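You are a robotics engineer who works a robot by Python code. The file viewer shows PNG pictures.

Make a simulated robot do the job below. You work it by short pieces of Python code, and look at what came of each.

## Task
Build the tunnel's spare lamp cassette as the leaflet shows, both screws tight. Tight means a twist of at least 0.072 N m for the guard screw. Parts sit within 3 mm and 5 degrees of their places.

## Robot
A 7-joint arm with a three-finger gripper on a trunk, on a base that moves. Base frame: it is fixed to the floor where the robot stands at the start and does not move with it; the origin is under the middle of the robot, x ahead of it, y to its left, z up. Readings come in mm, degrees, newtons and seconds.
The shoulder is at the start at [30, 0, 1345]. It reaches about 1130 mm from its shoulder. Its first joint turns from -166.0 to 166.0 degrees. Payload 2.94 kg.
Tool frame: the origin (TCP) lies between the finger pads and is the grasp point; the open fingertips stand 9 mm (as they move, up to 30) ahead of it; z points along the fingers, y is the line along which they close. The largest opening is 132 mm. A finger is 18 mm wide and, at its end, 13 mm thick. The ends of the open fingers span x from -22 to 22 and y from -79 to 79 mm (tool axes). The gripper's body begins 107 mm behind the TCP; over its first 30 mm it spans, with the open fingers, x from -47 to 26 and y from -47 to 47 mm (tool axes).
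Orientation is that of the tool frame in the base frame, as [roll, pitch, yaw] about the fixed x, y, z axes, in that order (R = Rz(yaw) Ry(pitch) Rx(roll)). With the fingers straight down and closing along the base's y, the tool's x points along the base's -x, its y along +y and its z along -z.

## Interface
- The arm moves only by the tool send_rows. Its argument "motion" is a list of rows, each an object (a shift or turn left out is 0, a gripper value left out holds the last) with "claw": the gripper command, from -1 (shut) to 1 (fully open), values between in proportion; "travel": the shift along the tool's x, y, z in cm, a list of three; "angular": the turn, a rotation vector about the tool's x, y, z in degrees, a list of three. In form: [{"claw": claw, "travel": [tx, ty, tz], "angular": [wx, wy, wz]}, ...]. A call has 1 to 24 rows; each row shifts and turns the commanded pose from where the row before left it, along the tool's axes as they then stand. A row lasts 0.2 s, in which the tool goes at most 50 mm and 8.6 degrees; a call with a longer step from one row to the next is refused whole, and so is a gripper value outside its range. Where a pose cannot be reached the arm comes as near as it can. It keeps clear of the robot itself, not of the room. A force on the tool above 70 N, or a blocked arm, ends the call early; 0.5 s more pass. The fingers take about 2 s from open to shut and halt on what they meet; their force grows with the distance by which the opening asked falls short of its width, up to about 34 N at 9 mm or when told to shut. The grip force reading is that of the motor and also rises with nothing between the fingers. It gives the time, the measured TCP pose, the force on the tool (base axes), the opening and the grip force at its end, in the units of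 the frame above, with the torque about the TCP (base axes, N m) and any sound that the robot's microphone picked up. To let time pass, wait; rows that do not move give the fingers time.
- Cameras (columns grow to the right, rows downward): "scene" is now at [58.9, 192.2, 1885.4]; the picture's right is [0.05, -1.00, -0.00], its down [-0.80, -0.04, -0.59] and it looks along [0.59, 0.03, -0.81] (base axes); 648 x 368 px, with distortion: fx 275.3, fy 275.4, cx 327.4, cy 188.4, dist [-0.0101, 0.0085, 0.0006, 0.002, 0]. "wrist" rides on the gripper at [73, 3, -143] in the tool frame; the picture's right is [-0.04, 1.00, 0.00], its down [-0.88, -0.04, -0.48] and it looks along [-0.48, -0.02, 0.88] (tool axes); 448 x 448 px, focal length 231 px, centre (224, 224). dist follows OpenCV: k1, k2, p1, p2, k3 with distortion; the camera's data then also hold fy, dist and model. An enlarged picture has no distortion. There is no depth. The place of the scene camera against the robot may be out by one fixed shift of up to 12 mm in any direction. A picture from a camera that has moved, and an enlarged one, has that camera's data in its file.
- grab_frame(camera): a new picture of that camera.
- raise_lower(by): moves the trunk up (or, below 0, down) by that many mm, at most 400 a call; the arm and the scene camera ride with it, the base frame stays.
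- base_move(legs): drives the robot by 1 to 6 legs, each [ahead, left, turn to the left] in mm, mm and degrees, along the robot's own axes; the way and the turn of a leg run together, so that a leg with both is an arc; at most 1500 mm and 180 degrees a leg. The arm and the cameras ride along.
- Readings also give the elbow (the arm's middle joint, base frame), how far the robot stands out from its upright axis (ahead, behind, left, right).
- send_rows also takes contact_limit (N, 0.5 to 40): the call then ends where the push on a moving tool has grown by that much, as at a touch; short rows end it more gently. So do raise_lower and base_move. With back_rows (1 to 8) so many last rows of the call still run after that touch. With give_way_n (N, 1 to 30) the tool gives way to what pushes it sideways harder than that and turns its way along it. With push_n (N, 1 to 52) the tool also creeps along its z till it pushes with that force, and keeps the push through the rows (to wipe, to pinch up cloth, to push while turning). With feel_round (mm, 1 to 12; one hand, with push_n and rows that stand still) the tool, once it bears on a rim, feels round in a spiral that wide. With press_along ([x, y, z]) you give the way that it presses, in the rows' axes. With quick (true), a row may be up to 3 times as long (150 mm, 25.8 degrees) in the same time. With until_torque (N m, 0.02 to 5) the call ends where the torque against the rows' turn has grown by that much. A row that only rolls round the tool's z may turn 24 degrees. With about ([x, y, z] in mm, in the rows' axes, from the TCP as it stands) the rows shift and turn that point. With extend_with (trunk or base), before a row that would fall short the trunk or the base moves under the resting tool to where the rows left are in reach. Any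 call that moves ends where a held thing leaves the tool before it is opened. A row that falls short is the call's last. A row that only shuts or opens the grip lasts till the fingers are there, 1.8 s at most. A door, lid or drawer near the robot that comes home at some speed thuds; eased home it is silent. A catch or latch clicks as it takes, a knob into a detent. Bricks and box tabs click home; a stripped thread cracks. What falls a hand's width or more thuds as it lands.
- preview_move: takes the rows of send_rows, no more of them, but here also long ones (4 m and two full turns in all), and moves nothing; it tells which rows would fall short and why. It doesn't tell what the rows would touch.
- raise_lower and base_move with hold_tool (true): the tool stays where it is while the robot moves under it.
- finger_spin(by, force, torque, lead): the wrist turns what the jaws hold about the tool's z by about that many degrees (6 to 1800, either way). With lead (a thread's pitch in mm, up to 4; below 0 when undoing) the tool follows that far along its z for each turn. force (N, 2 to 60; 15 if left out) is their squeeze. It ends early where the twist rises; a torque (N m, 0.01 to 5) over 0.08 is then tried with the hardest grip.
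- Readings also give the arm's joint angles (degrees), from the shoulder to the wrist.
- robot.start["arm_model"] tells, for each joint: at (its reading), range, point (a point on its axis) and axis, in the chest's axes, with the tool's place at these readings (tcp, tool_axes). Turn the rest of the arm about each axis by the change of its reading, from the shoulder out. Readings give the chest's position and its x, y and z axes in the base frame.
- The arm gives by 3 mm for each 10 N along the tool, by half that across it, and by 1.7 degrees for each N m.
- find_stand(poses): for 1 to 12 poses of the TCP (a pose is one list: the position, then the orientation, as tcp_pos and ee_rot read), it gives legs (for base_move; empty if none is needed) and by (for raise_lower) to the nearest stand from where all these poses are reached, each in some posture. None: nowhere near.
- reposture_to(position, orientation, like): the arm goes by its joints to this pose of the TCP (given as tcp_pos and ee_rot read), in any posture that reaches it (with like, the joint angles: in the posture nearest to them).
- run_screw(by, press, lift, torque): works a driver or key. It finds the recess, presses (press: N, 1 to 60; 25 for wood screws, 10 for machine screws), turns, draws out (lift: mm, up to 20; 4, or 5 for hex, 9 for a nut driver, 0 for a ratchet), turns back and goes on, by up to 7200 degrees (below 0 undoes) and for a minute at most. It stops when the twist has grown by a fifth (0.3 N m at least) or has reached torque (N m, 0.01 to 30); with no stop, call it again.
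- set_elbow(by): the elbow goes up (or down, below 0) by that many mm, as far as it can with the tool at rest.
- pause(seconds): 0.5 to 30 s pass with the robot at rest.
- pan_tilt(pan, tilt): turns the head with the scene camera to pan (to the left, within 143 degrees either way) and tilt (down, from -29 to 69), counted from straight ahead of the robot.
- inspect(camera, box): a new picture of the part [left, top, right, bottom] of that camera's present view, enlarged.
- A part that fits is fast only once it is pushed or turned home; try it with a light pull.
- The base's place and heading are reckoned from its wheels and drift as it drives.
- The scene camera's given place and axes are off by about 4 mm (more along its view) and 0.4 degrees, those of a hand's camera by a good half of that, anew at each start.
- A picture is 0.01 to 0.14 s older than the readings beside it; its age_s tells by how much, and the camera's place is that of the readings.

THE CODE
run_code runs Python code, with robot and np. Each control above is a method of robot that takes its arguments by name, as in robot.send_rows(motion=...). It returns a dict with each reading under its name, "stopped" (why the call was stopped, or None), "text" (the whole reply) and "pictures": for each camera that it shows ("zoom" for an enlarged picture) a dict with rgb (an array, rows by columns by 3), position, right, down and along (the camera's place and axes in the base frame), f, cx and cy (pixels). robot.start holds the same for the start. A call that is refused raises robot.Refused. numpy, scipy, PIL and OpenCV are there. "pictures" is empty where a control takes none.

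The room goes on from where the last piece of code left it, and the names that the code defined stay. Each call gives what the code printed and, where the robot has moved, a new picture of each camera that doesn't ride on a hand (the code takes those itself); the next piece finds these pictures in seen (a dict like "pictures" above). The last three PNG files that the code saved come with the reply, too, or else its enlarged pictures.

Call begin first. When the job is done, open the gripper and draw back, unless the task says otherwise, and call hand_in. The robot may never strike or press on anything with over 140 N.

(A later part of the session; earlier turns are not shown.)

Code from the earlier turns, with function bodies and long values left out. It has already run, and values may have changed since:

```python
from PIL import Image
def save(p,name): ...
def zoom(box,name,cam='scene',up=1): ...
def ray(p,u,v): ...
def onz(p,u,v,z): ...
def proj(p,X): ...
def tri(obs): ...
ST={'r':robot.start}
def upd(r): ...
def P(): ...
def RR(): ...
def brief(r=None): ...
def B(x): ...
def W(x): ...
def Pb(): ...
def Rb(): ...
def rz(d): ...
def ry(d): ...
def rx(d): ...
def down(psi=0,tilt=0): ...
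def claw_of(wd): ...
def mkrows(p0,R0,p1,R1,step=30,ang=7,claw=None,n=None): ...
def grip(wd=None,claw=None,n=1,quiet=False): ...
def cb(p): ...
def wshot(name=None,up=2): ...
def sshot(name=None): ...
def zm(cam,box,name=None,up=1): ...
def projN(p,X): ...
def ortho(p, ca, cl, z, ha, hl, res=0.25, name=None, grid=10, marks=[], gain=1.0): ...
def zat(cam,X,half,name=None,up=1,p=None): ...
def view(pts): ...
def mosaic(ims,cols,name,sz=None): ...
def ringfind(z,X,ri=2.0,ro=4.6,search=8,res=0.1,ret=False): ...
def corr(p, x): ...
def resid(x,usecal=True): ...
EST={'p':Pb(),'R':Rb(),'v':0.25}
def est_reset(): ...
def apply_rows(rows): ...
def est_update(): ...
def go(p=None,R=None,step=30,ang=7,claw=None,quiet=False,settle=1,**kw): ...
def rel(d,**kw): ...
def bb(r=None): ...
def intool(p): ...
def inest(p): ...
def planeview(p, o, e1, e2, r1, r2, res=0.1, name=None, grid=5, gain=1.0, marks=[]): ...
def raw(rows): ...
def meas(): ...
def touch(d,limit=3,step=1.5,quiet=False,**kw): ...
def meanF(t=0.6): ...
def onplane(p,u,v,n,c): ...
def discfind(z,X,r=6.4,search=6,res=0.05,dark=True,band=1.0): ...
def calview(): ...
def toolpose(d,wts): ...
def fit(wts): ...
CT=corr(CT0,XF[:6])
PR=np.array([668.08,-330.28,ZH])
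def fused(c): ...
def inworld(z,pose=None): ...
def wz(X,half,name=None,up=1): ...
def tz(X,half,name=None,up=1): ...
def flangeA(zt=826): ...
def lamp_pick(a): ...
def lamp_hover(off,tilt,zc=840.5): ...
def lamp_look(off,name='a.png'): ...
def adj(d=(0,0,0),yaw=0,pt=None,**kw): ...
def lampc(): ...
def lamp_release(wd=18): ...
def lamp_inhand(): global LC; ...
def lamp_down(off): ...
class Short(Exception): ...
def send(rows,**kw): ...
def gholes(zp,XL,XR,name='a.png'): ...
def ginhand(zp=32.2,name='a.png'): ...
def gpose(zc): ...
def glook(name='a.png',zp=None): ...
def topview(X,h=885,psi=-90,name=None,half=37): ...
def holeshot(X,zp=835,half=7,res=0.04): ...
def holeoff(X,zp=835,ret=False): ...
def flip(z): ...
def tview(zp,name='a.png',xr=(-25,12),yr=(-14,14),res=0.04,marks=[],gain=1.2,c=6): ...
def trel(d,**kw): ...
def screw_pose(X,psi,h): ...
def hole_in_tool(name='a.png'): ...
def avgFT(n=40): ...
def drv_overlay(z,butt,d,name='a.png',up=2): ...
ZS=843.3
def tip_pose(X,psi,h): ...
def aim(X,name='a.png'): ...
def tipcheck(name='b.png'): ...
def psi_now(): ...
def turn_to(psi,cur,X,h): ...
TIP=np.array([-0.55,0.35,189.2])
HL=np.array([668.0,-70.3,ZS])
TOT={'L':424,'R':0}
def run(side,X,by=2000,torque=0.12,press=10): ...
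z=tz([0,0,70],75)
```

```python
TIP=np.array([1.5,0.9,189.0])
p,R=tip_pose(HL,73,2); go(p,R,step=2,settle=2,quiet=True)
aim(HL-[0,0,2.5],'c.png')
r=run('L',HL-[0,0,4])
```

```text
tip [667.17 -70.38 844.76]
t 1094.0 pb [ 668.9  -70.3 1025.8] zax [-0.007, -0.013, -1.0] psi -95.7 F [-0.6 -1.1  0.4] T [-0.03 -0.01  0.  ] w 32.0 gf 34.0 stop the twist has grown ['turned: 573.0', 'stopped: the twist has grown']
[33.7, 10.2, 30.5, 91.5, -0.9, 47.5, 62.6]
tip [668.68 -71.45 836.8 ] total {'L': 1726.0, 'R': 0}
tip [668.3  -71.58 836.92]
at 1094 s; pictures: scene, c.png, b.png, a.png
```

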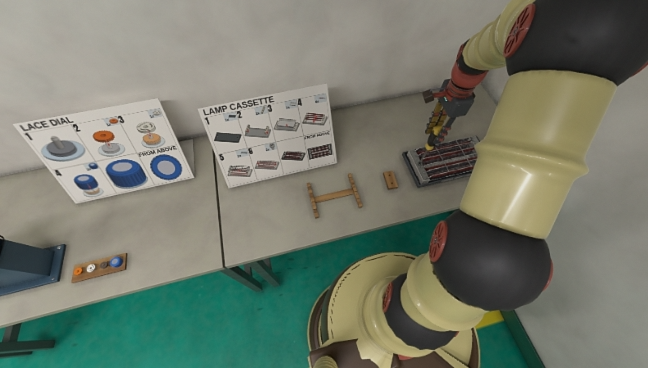

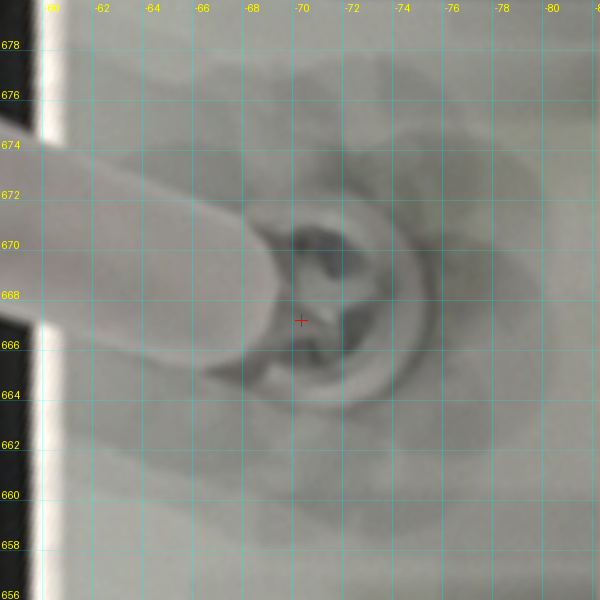

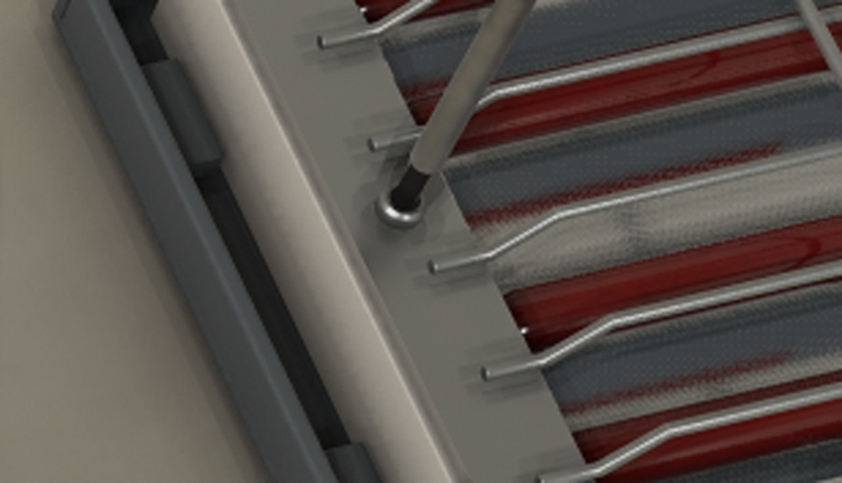

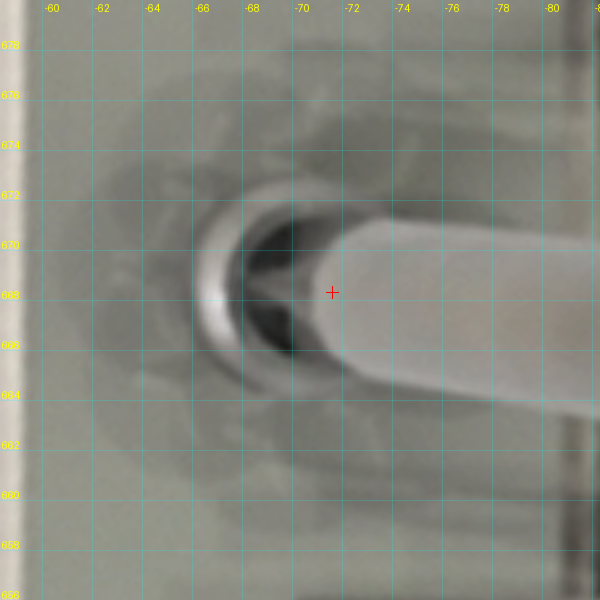

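```python
def sounds(r): 
    return [l for l in r['text'].split('\n') if any(k in l.lower() for k in ('sound','crack','click','thud','heard'))]
def proof(target=0.115,maxdeg=40,press=2.6):
    F0,T0=avgFT(15); print('start',F0,T0.round(3))
    rel([0,0,-press],step=0.7,settle=2,quiet=True); F,T=avgFT(15); print('pressed',F,round(T[2],3))
    if F[2]<5: rel([0,0,-0.3*(8-F[2])],step=0.7,settle=2,quiet=True); F,T=avgFT(15); print('pressed',F,round(T[2],3))
    tot=0
    while tot<maxdeg:
        d=1.5 if T[2]<0.05 else 0.75
        r=adj(yaw=-d,pt=TIP,quiet=True,settle=2); tot+=d
        F,T=avgFT(12); print(tot,F.round(1),'Tz %.3f'%T[2],'psi',round(np.degrees(np.arctan2(-Rb()[0,1],Rb()[1,1])),1),sounds(r))
        if T[2]>=target or sounds(r): break
    F,T=avgFT(30); print('held',F.round(1),'Tz %.3f'%T[2])
    return T[2]
Tz=proof()
aim(HL-[0,0,4.2])
```

```text
start [-0.24 -0.3  -0.63] [-0.05  0.02 -0.  ]
pressed [-0.37 -0.01  4.55] 0.015
pressed [-0.34 -0.16  6.25] 0.011
1.5 [-1.   0.1  6.8] Tz 0.017 psi -97.3 []
3.0 [-0.7  0.1  8. ] Tz 0.003 psi -98.7 []
4.5 [-0.9  0.1  8.7] Tz 0.025 psi -100.2 []
6.0 [-1.   0.2  8.8] Tz 0.012 psi -101.7 []
7.5 [-0.3  0.3  6.3] Tz 0.016 psi -103.3 []
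9.0 [-0.4 -0.2  6.5] Tz 0.008 psi -104.6 []
10.5 [-0.6 -0.2  6.8] Tz 0.019 psi -106.1 []
12.0 [ 0.1 -0.5  5.8] Tz 0.075 psi -107.7 []
12.75 [-0.1  0.1  6.1] Tz 0.042 psi -108.3 []
14.25 [ 0.  -0.   6.1] Tz 0.039 psi -109.8 []
15.75 [-0.2 -0.   6. ] Tz 0.051 psi -111.3 []
16.5 [ 0.  -0.1  5.7] Tz 0.043 psi -112.2 []
18.0 [-0.  -0.   6.2] Tz 0.030 psi -113.8 []
19.5 [0.1 0.2 6. ] Tz 0.044 psi -115.0 []
21.0 [-0.1 -0.1  6.1] Tz 0.069 psi -116.5 []
21.75 [-0.1 -0.1  6. ] Tz 0.051 psi -117.4 []
22.5 [-0.1  0.   6.1] Tz 0.075 psi -118.0 []
23.25 [-0.2  0.4  6.5] Tz 0.040 psi -118.8 []
24.75 [0.1 0.3 6.5] Tz 0.048 psi -120.2 []
26.25 [ 0.  -0.1  6.4] Tz 0.046 psi -121.7 []
27.75 [-0.4  0.1  6.7] Tz 0.047 psi -123.5 []
29.25 [-0.1 -0.1  6.6] Tz 0.086 psi -124.9 []
30.0 [-0.5 -0.4  6.6] Tz 0.019 psi -125.3 []
31.5 [-0.2 -0.5  6.6] Tz 0.037 psi -127.2 []
33.0 [-0.5  0.2  8.5] Tz 0.040 psi -128.7 []
34.5 [-0.2 -0.1  6.9] Tz 0.003 psi -130.2 []
36.0 [-0.4  0.2  6.4] Tz 0.029 psi -131.7 []
37.5 [-0.2  0.1  6.6] Tz 0.011 psi -133.2 []
39.0 [-0.2 -0.5  6.4] Tz 0.004 psi -134.9 []
40.5 [-0.2 -0.2  6.7] Tz 0.024 psi -136.1 []
held [-0.2  0.   6.5] Tz -0.005
tip [668.   -71.84 835.87]
at 1248 s; pictures: scene, a.png
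```

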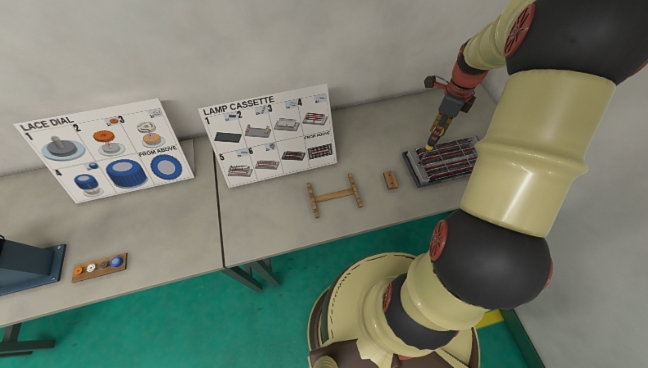

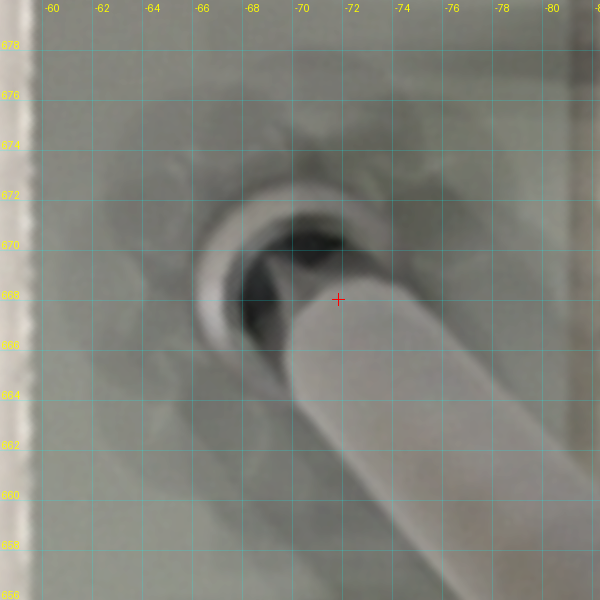

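```python
LOG=[]
_upd=upd
def upd(r):
    if 'tcp_pos' in r: ST['r']=r
    ex=[l for l in r['text'].split('\n') if not l.startswith(('t:','tcp_pos','ee_rot','force:','wrist_torque','gripper_width','grasp_force','joint angles','elbow','trunk travel','robot x','stands out','chest ','head pan','joints allow','mean force','stopped in row','turned','stopped:'))]
    if ex: print('!!',r.get('t'),ex); LOG.append((r.get('t'),ex))
    return r
print(ST['r']['text'])
rel([0,0,10],step=1.5); I0=tipcheck()
cur=psi_now(); print(cur)
HZ=838.9
# camera straight over the head, tip lifted aside
R=down(-136); off=R@CT['position']
go([HL[0]-off[0]*0.7,HL[1]-off[1]*0.7,1055],R,step=10,quiet=True)
z=wz([HL[0],HL[1],HZ],37); ortho(z,HL[0],HL[1],HZ,10,10,0.03,'a.png',grid=2,gain=1.4)
zat('scene',[HL[0],HL[1],HZ],12,'c.png',1.3)
```

```text
t: 1247.9
tcp_pos: [661.4, 122.5, 1027.1]
ee_rot: [-179.8, 0.5, 60.3]
force: [-0.2, -0.7, 5.9]
mean force: [-0.75, -0.28, 6.42]
wrist_torque: [0.01, 0.09, 0.0]
gripper_width: 32.0
grasp_force: 34.7
joint angles: [33.8, 10.7, 30.4, 90.9, -0.6, 48.1, 102.8]
elbow: [338.5, 222.8, 1541.8]
joints allow a turn about the tool's z of: [70.0, -270.0]
trunk travel left (down, up): [-245.0, 295.0]
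robot x, y, heading: [106.7, 280.3, 16.7]
stands out: [573.0, 298.0, 272.0, 373.0]
chest position: [104.8, 279.0, 1180.4]
chest axes: [[0.9586, 0.2849, -0.0033], [-0.2849, 0.9586, 0.001], [0.0034, 0.0, 1.0]]
head pan, tilt: [-15.0, 61.9]
t 1249.6 pb [ 668.7  -70.  1031.3] zax [-0.007, -0.002, -1.0] psi -136.3 F [-0.2 -0.4 -0.2] T [-0.03 -0.01 -0.02] w 32.0 gf 34.0 stop None []
   est [ 669.04  -70.26 1031.64]
-136.26271138483025
at 1251 s; pictures: scene, b.png, a.png, c.png
```

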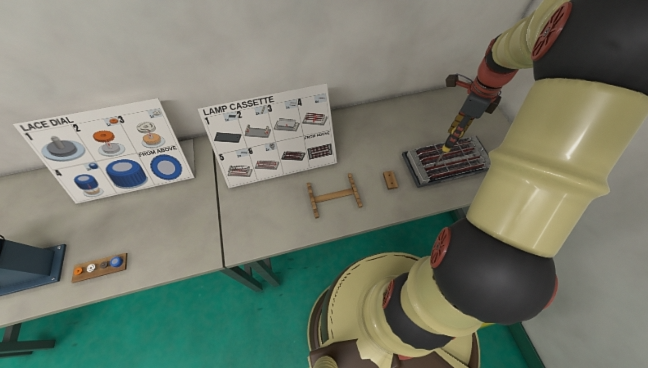

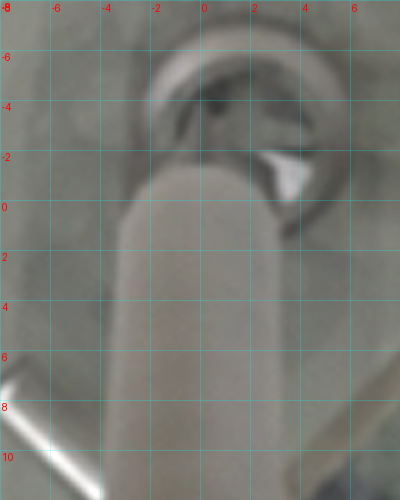

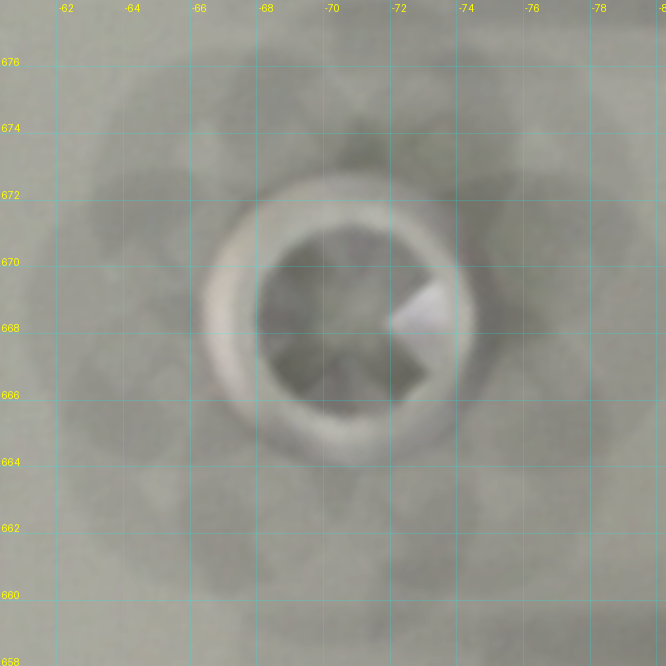

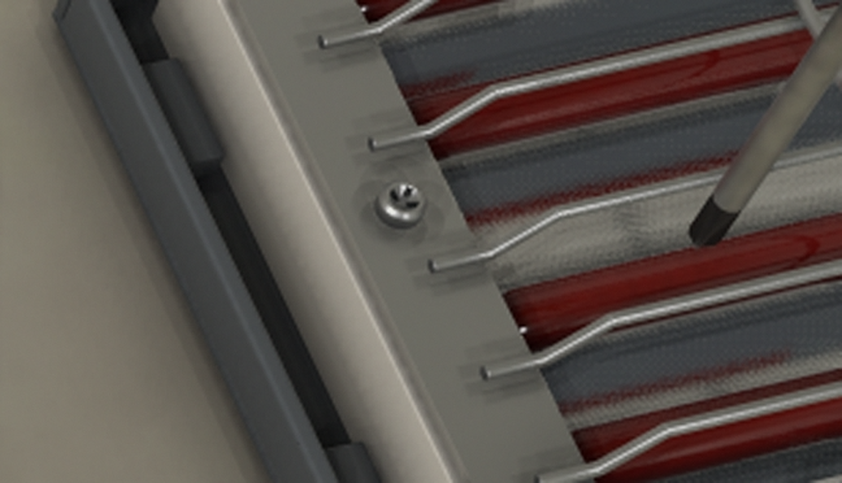

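```python
TIP=np.array([1.75,0.0,189.0])
go([650,-40,1090],down(-50),quiet=True,ang=8); go([640,0,1090],down(30),quiet=True,ang=8); go([630,40,1090],down(90),quiet=True,ang=8)
RV=rx(-85)@down(90)
go([560,80,1000],RV,ang=5,quiet=True); go([550,60,862],RV,step=15); print(ST['r']['joint angles'])
v1=wz([HL[0],HL[1],838],37,'a.png',2); print(v1['position'])
```

```text
t 1266.0 pb [551.8  58.9 862.5] zax [-0.005, -0.996, -0.091] psi 89.7 F [-0.4 -0.5 -0.9] T [ 0.08  0.02 -0.04] w 32.0 gf 33.6 stop None []
   est [551.1   59.34 862.3 ]
[-14.1, 27.4, 69.7, 84.0, -75.8, 84.5, 1.3]
[549.74 189.75 946.64]
at 1266 s; pictures: scene, a.png
```

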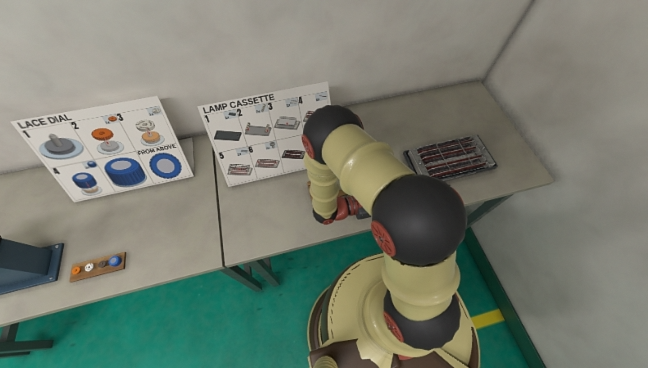

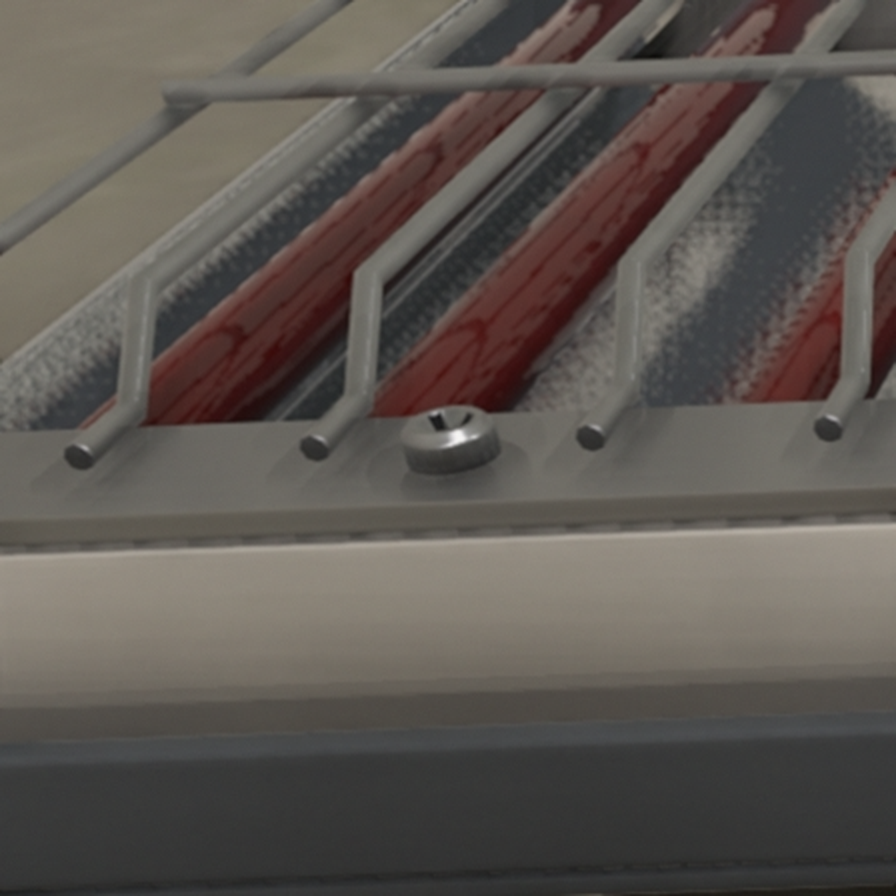

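```python
I1=planeview(v1,[0,-70.4,0],[-1,0,0],[0,0,-1],(-690,-646),(-846,-828),0.04,grid=2,gain=1.4)
r=go([550,-200,862],RV,step=20,contact_limit=6)
v2=wz([PR[0],PR[1],840],37); print(v2['position'])
I2=planeview(v2,[0,-330.4,0],[-1,0,0],[0,0,-1],(-690,-646),(-846,-828),0.04,grid=2,gain=1.4)
mosaic([I1,I2],1,'a.png')
```

```text
t 1277.6 pb [ 549.9 -200.9  863. ] zax [0.005, -0.996, -0.085] psi 90.3 F [ 0.5 -0.4 -1.4] T [ 0.08 -0.02 -0.03] w 32.0 gf 33.9 stop None []
   est [ 549.95 -200.6   862.68]
[547.34 -69.33 946.5 ]
at 1278 s; pictures: scene, a.png
```

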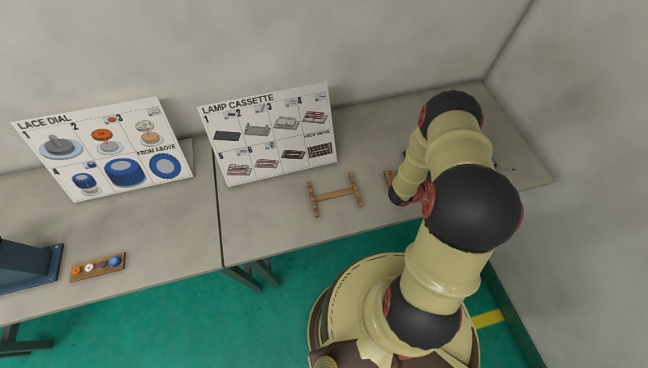

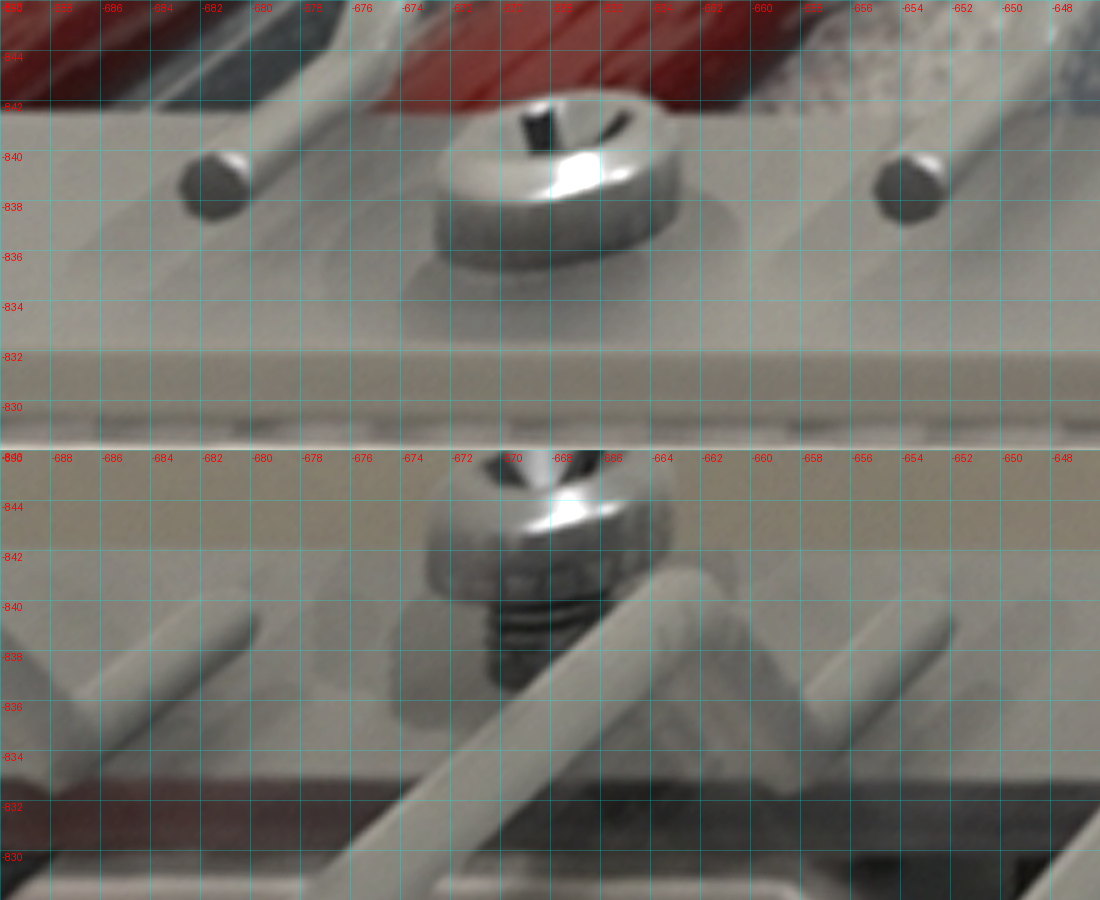

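```python
go([560,-150,1000],RV,step=20,quiet=True); go([620,-200,1100],down(90),ang=5,quiet=True)
p,R=tip_pose(PR+[0,14,0],73,30); go(p,R,step=15,quiet=True)
p,R=tip_pose(PR+[0,14,0],73,7); go(p,R,step=6,settle=2)
z=wz([PR[0],PR[1],ZS],37); Y,mx=discfind(z,[PR[0],PR[1],ZS],r=2.85,search=4,band=0.7); print(Y,mx)
ortho(z,PR[0],PR[1]+4,ZS,16,18,0.04,'a.png',grid=2,gain=1.3,marks=[Y[:2],(z['tp']+z['tR']@TIP)[:2]]); print(ST['r']['joint angles'])
tipcheck()
```

```text
t 1288.6 pb [ 668.6 -315.3 1039.5] zax [-0.002, 0.004, -1.0] psi 73.1 F [-0.1  0.7 -1. ] T [ 0.01 -0.    0.01] w 32.0 gf 33.7 stop None ['mean force: [-0.29, -0.15, -0.76]']
   est [ 668.58 -314.93 1039.39]
[ 667.15 -330.15  843.3 ] 25.35193634033203
[50.3, 40.3, 6.3, 72.3, 0.1, 61.1, -123.4]
at 1289 s; pictures: scene, a.png, b.png
```

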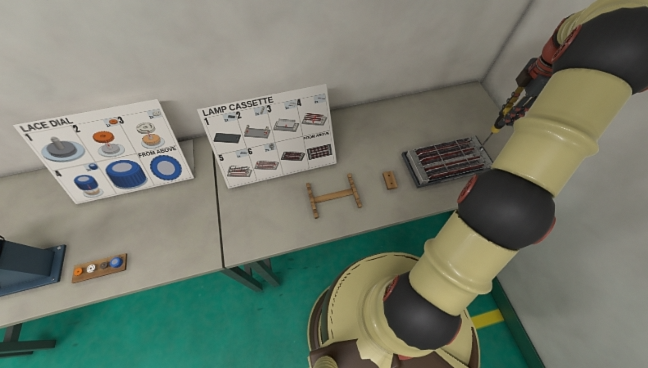

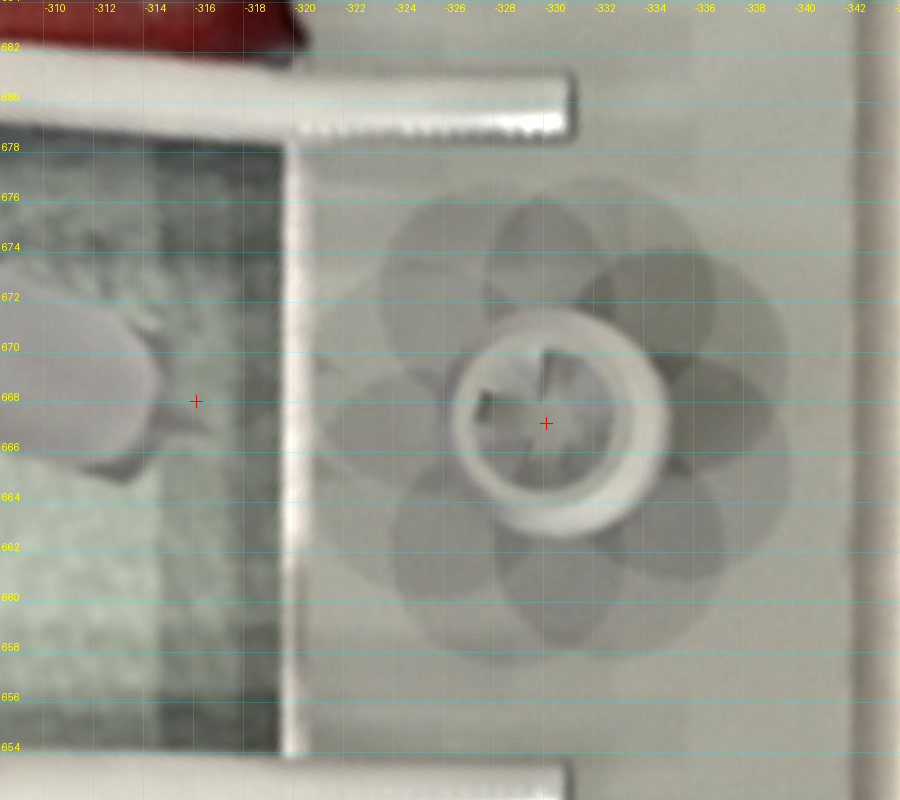

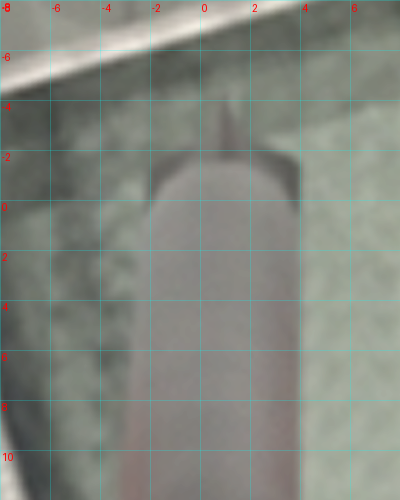

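```python
TIP=np.array([2.0,0.95,189.0]); HR=np.array([667.3,-330.2,ZS])
p,R=tip_pose(HR,79,5); go(p,R,step=4,ang=5,settle=2,quiet=True)
aim(HR,'c.png')
r=run('R',HR,by=1500)
```

```text
tip [ 666.68 -329.73  849.19]
t 1346.2 pb [ 667.7 -331.5 1034.2] zax [-0.009, 0.005, -1.0] psi 179.5 F [ 0.1 -0.7 -0.9] T [ 0.02 -0.01  0.01] w 32.0 gf 33.4 stop None ['turned: 444.0']
[51.1, 38.2, 14.5, 64.6, -0.2, 62.8, 129.4]
tip [ 668.08 -331.44  845.19] total {'L': 1726.0, 'R': 444.0}
tip [ 666.85 -330.7   845.43]
at 1346 s; pictures: scene, c.png, b.png, a.png
```

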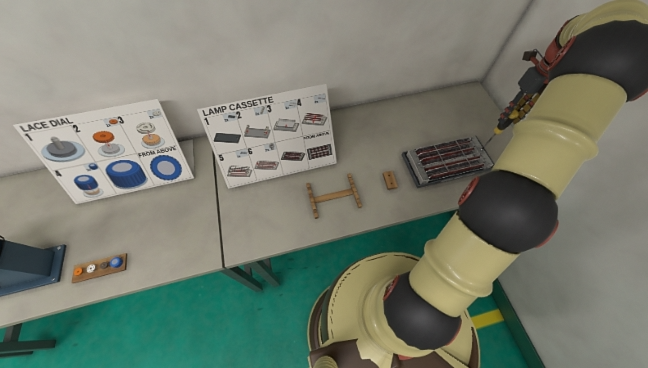

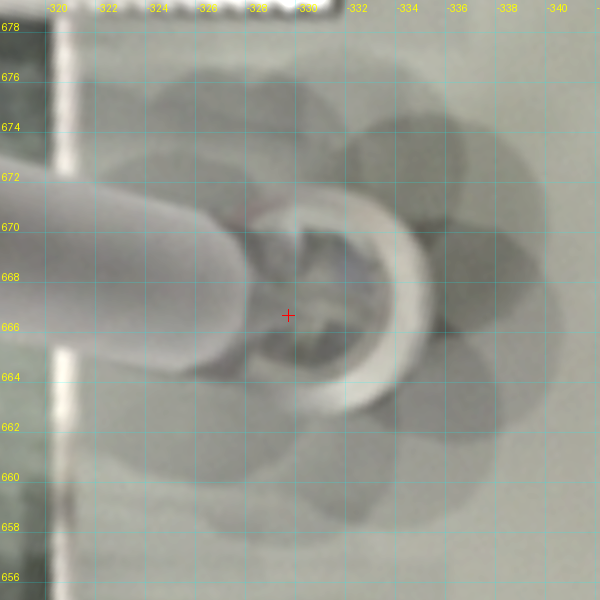

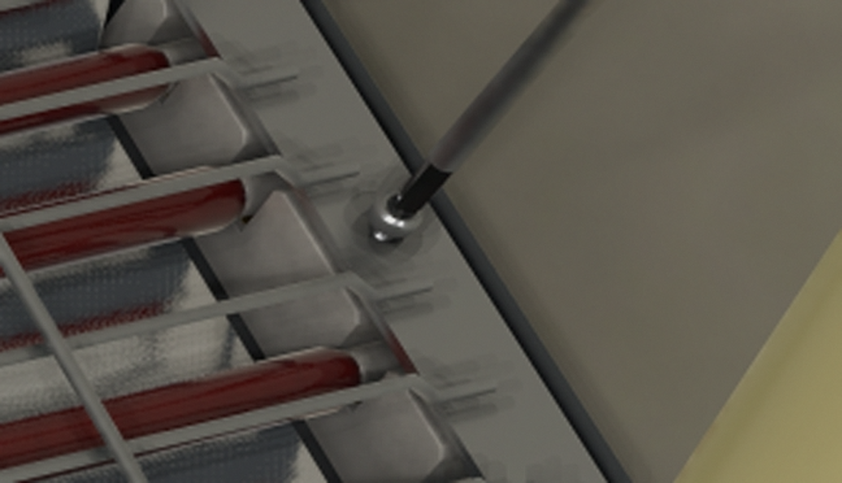

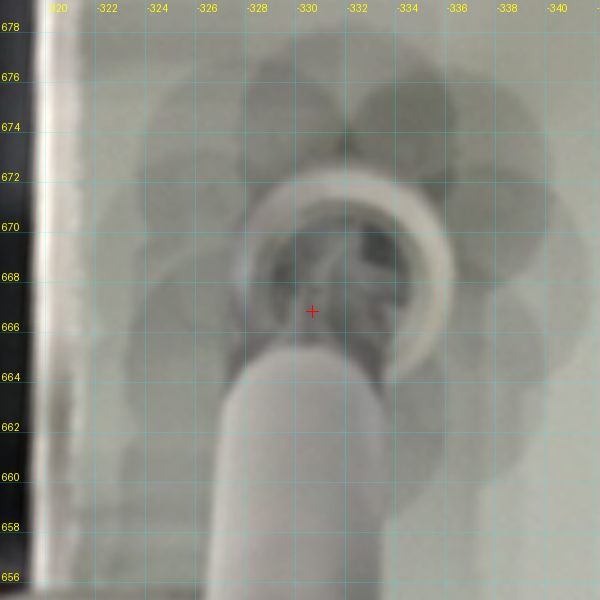

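```python
rel([0,0,4],quiet=True)
HR=np.array([667.6,-330.9,ZS]); TIP=np.array([1.6,0.6,189.0])
turn_to(79,-180.5,HR,4)
I0=tipcheck('c.png'); z=aim(HR-[0,0,1],'a.png'); mosaic([Image.open('a.png').copy(),I0],2,'c.png')
r=run('R',HR-[0,0,2.3],by=1100)
```

```text
tip [ 668.13 -331.33  846.58]
t 1404.2 pb [ 666.5 -329.7 1031.9] zax [-0.009, 0.005, -1.0] psi 179.3 F [ 0.3 -0.1 -0.1] T [ 0.01 -0.02  0.02] w 32.0 gf 33.7 stop None ['turned: 444.0']
[51.1, 36.8, 18.1, 62.2, -0.1, 63.2, 129.6]
tip [ 666.46 -329.26  842.89] total {'L': 1726.0, 'R': 888.0}
tip [ 666.01 -328.92  842.87]
at 1404 s; pictures: scene, c.png, b.png, a.png
```

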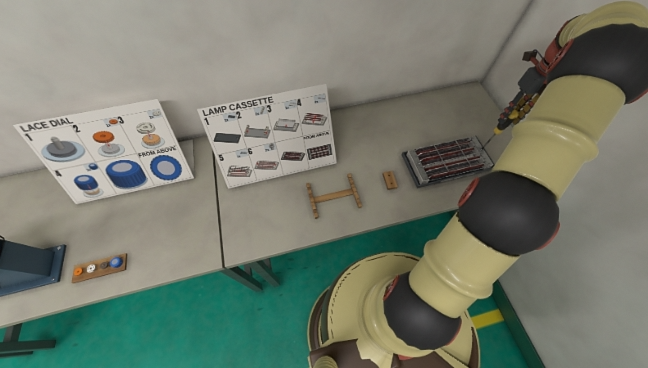

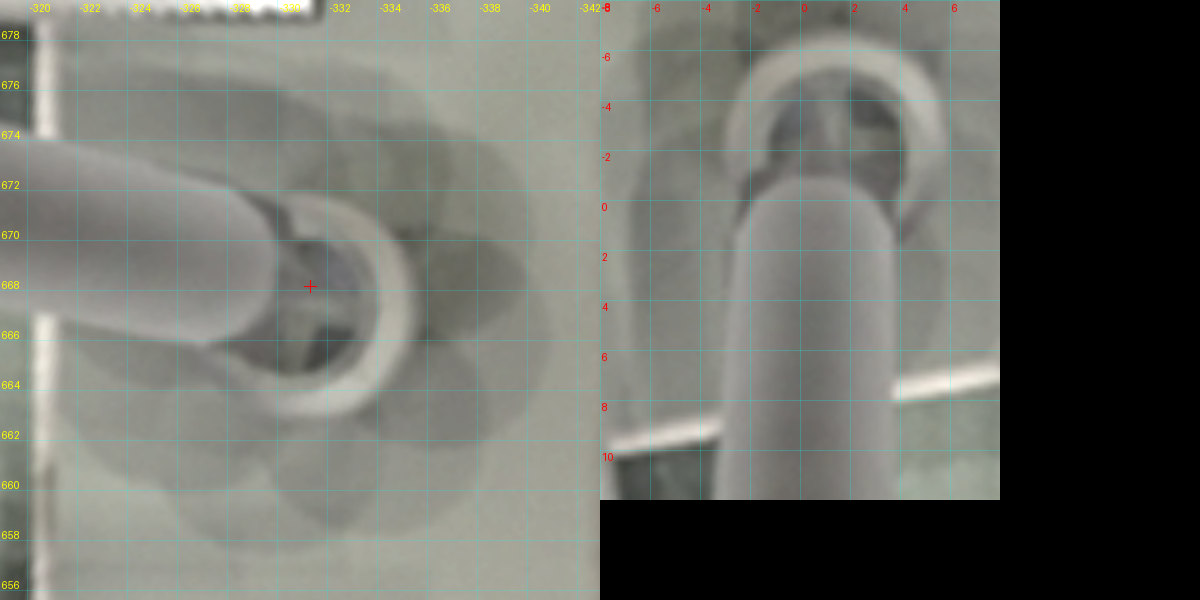

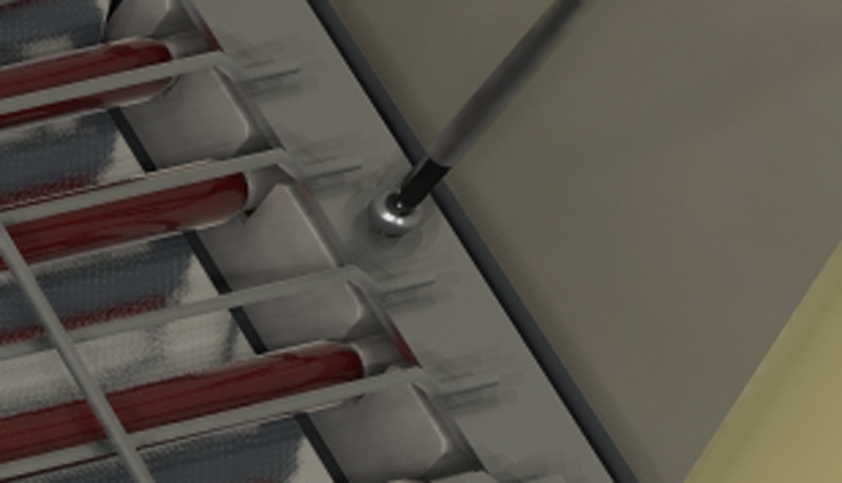

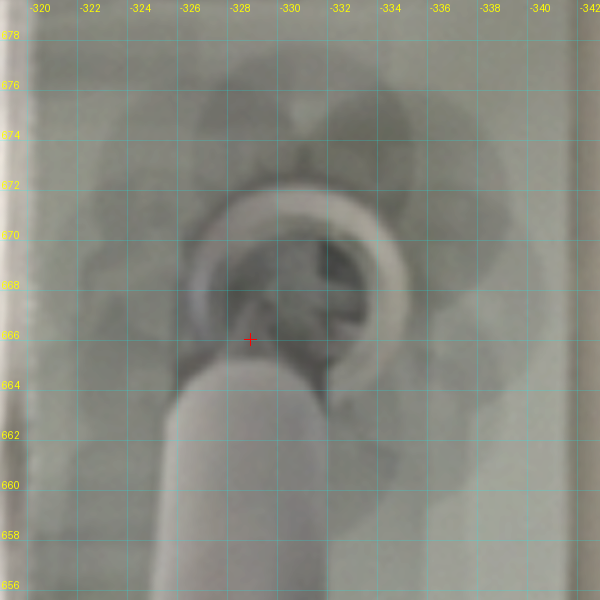

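```python
rel([0,0,4],quiet=True)
HR=np.array([667.4,-330.6,ZS]); TIP=np.array([1.4,0.5,189.0])
turn_to(79,-180.7,HR,3)
I0=tipcheck('c.png'); z=aim(HR-[0,0,2.3],'a.png'); mosaic([Image.open('a.png').copy(),I0],2,'c.png')
r=run('R',HR-[0,0,3.5],by=1100)
```

```text
tip [ 667.97 -330.01  845.81]
t 1466.0 pb [ 668.6 -332.1 1025.7] zax [-0.004, -0.005, -1.0] psi -90.2 F [0.1 0.4 0.5] T [0.12 0.01 0.03] w 32.0 gf 33.5 stop the twist has grown ['turned: 327.0', 'stopped: the twist has grown']
[51.0, 36.7, 19.2, 61.5, -0.3, 62.3, 39.4]
tip [ 668.42 -331.74  836.69] total {'L': 1726.0, 'R': 1215.0}
tip [ 667.94 -331.81  836.86]
at 1466 s; pictures: scene, c.png, b.png, a.png
```

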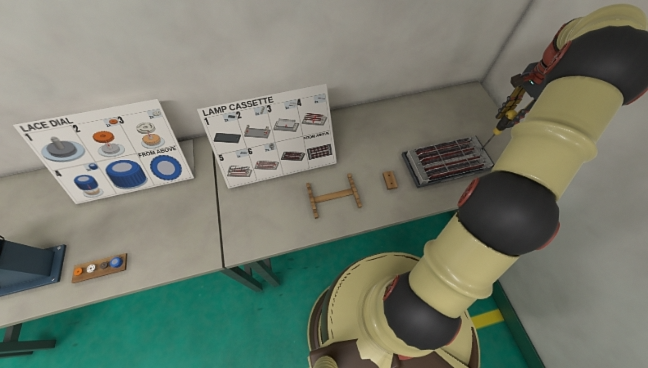

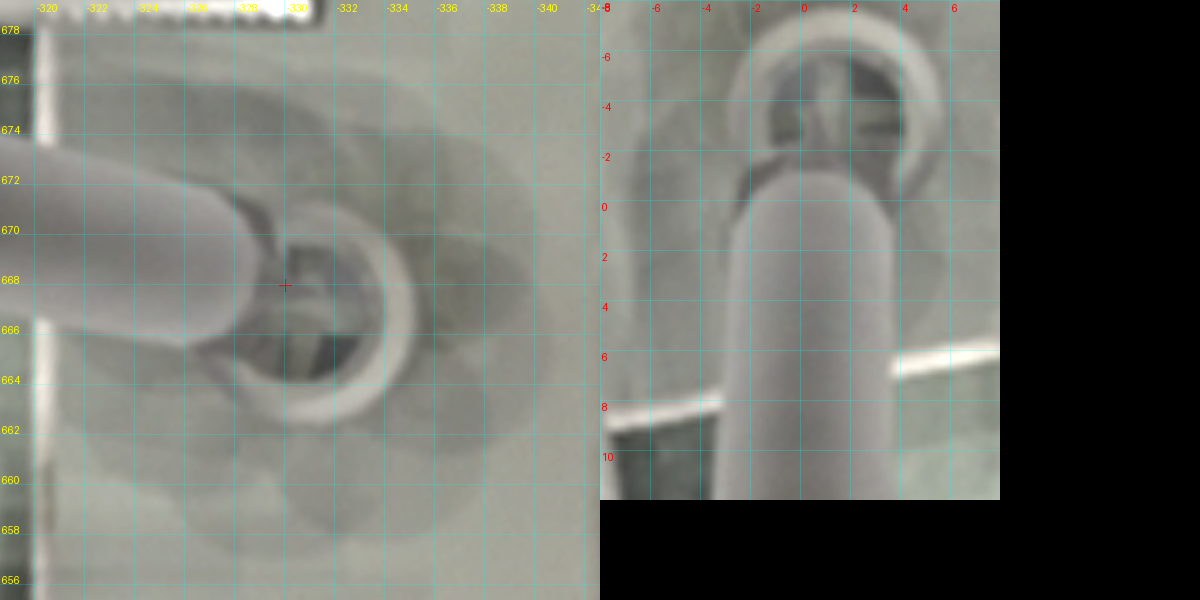

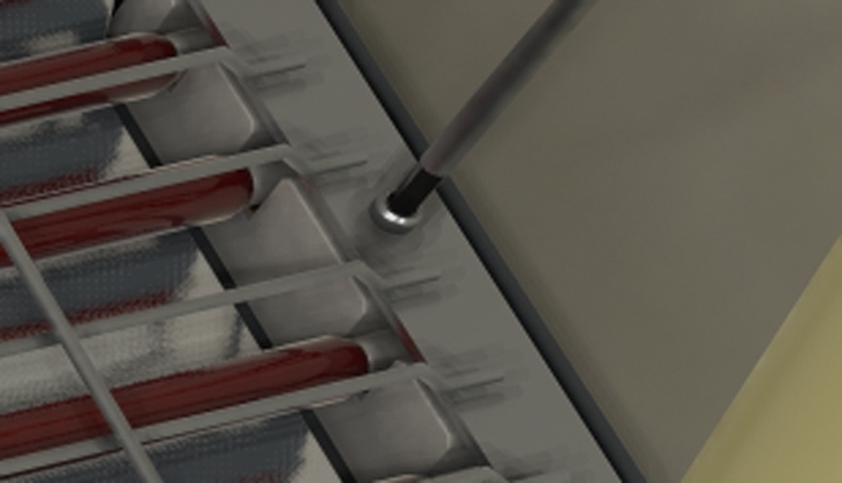

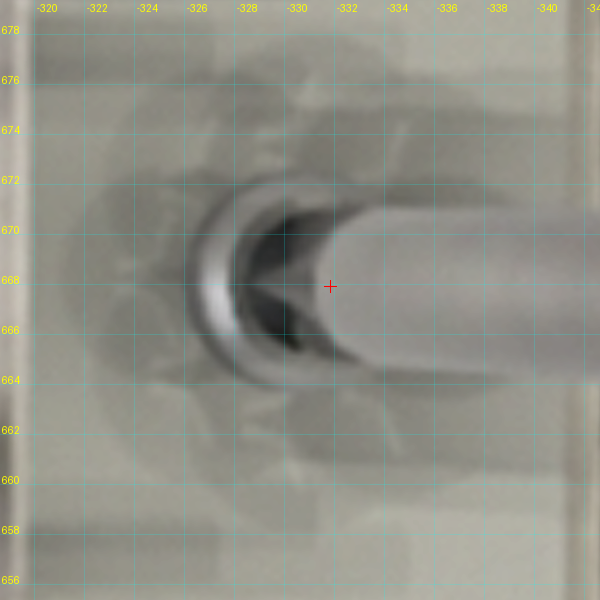

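```python
def psim(): return round(float(np.degrees(np.arctan2(-Rb()[0,1],Rb()[1,1]))),1)
def press_to(target=10):
    for i in range(5):
        F=meanF(0.5)
        if F[2]>target-1.5: break
        rel([0,0,-min(2.0,0.3*(target-F[2]))],step=0.7,settle=2,quiet=True)
    print('press',F,'tip',Pb()+Rb()@TIP)
def twist(deg,per,limit):
    p0=psim(); n=int(round(deg/per)); R=EST['R']; R1=rz(-deg)@R; c=EST['p']+R@TIP
    rows=mkrows(EST['p'],R,c-R1@TIP,R1,n=n); keep=(EST['p'].copy(),)
    r=send(rows,until_torque=limit)
    out=[B(r['wrist_torque'])[2]]
    print('psi',p0,'->',psim(),'stop:',r['stopped'],'F',B(r['force']).round(1),'tipz',(Pb()+Rb()@TIP)[2].round(1))
    for i in range(8): out.append(B(upd(robot.send_rows(motion=[{}]))['wrist_torque'])[2])
    print('Tz',np.array(out))
    return r
press_to(10)
r=twist(16,1.0,0.10)
aim(HR-[0,0,4.3])
```

```text
press [-0.59  1.46  8.56] tip [ 668.36 -331.62  836.69]
psi -90.4 -> -94.3 stop: stopped in row 5: the torque grew by the amount asked; the commanded pose is now the measured one F [-1.3 -0.2  1.1] tipz 835.9
Tz [0.07 0.06 0.02 0.   0.05 0.06 0.02 0.04 0.05]
tip [ 667.71 -331.69  836.39]
at 1476 s; pictures: scene, a.png
```

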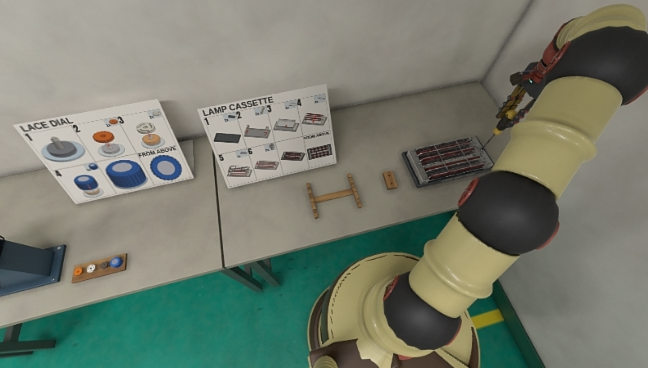

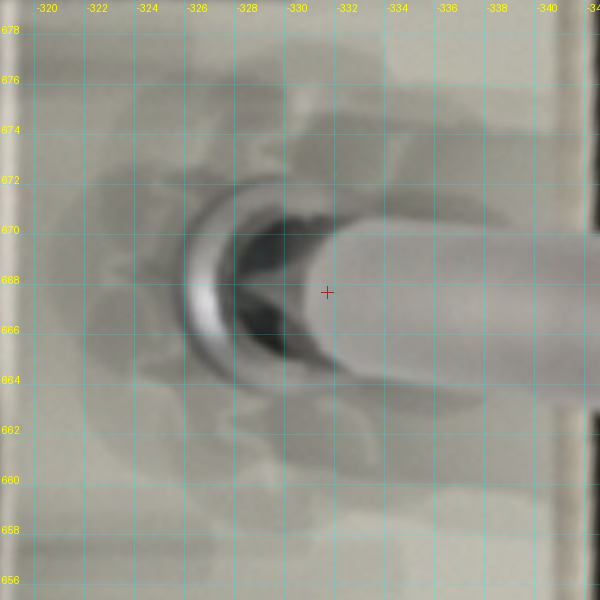

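```python
touch([0,0,8],limit=6,step=1,quiet=True); rel([0,0,25],step=8,quiet=True)
I0=tipcheck('c.png')
go([668,-200,1065],down(-20),quiet=True,ang=8)
p,R=tip_pose(HL,47,15); go(p,R,quiet=True,ang=8)
p,R=tip_pose(HL,47,-1); go(p,R,step=4,settle=2,quiet=True)
z=aim(HL-[0,0,4.4],'a.png'); I0=tipcheck('c.png'); mosaic([Image.open('a.png').copy(),I0],2,'a.png')
```

```text
tip [668.04 -71.07 842.5 ]
at 1485 s; pictures: scene, c.png, a.png
```

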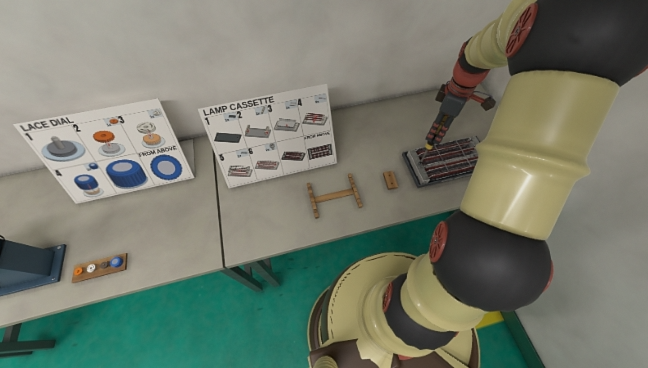

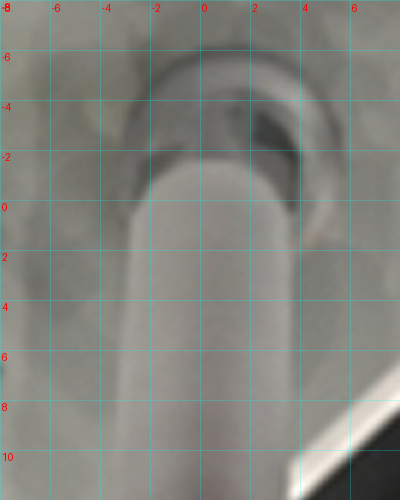

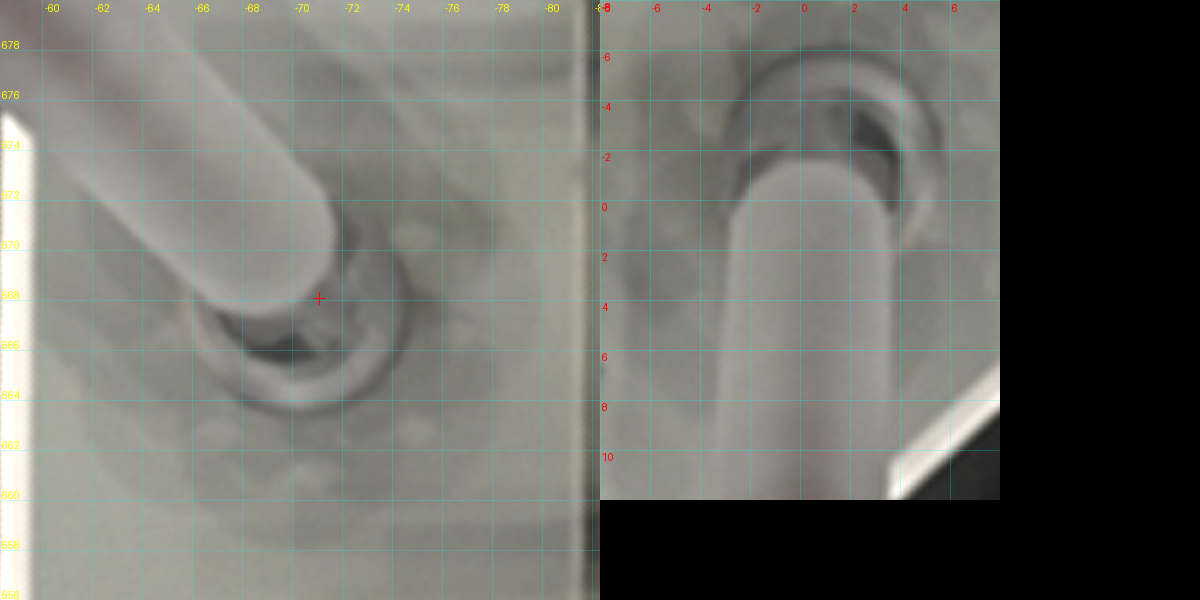

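```python
TIP=np.array([1.95,0.45,189.0])
rel([0.4,1.2,-1],step=1,settle=2,quiet=True)
touch([0,0,-9],limit=4,step=0.7,quiet=True); print(Pb()+Rb()@TIP)
press_to(10)
if (Pb()+Rb()@TIP)[2]<837.8:
    r=twist(16,1.0,0.11)
aim(HL-[0,0,4.4])
```

```text
[667.89 -71.   838.21]
press [-1.    0.42 10.11] tip [668.81 -70.84 836.51]
psi 47.1 -> 35.2 stop: stopped in row 13: the torque grew by the amount asked; the commanded pose is now the measured one F [ 0.4 -1.   0.8] tipz 836.0
Tz [ 0.05  0.05  0.05  0.03  0.01  0.05 -0.01  0.03  0.02]
tip [669.23 -70.57 836.44]
at 1501 s; pictures: scene, a.png
```

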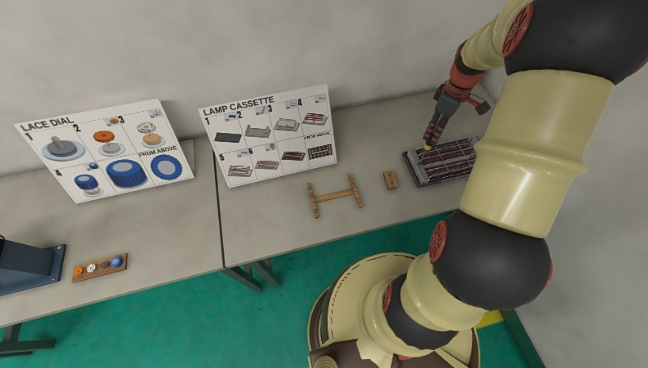

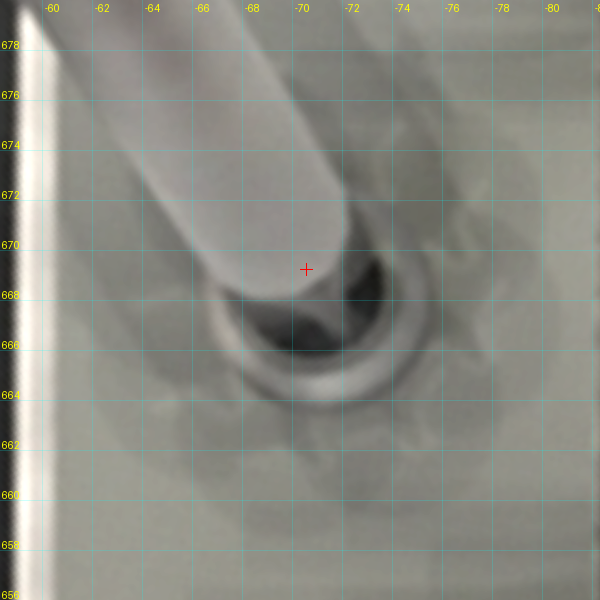

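```python
def probe(limit,deg=4,per=0.5):
    for i in range(5):
        F=meanF(0.5)
        if F[2]>8.5: break
        rel([0,0,-min(2.0,0.3*(10-F[2]))],step=0.7,settle=2,quiet=True)
    F0,T0=avgFT(10); p0=psim(); j0=ST['r']['joint angles'][6]
    R=EST['R']; R1=rz(-deg)@R; c=EST['p']+R@TIP
    r=send(mkrows(EST['p'],R,c-R1@TIP,R1,n=int(round(deg/per))),until_torque=limit)
    F,T=avgFT(8)
    print('limit',limit,'press %.1f base %.3f'%(F0[2],T0[2]),'psi',p0,'->',psim(),'|',(r['stopped'] or 'NO STOP')[:18],'| rest %.3f'%T[2])
    return r['stopped']
for lim in (0.08,0.08,0.10,0.10):
    if not probe(lim): break
aim(HL-[0,0,4.4])
```

```text
limit 0.08 press 8.8 base 0.020 psi 35.3 -> 32.8 | stopped in row 7:  | rest 0.070
limit 0.08 press 10.0 base 0.034 psi 32.7 -> 32.3 | stopped in row 3:  | rest 0.030
limit 0.1 press 8.5 base 0.048 psi 32.3 -> 31.3 | stopped in row 4:  | rest 0.048
limit 0.1 press 8.6 base 0.022 psi 31.3 -> 30.0 | stopped in row 5:  | rest 0.020
tip [669.62 -69.25 836.21]
at 1546 s; pictures: scene, a.png
```

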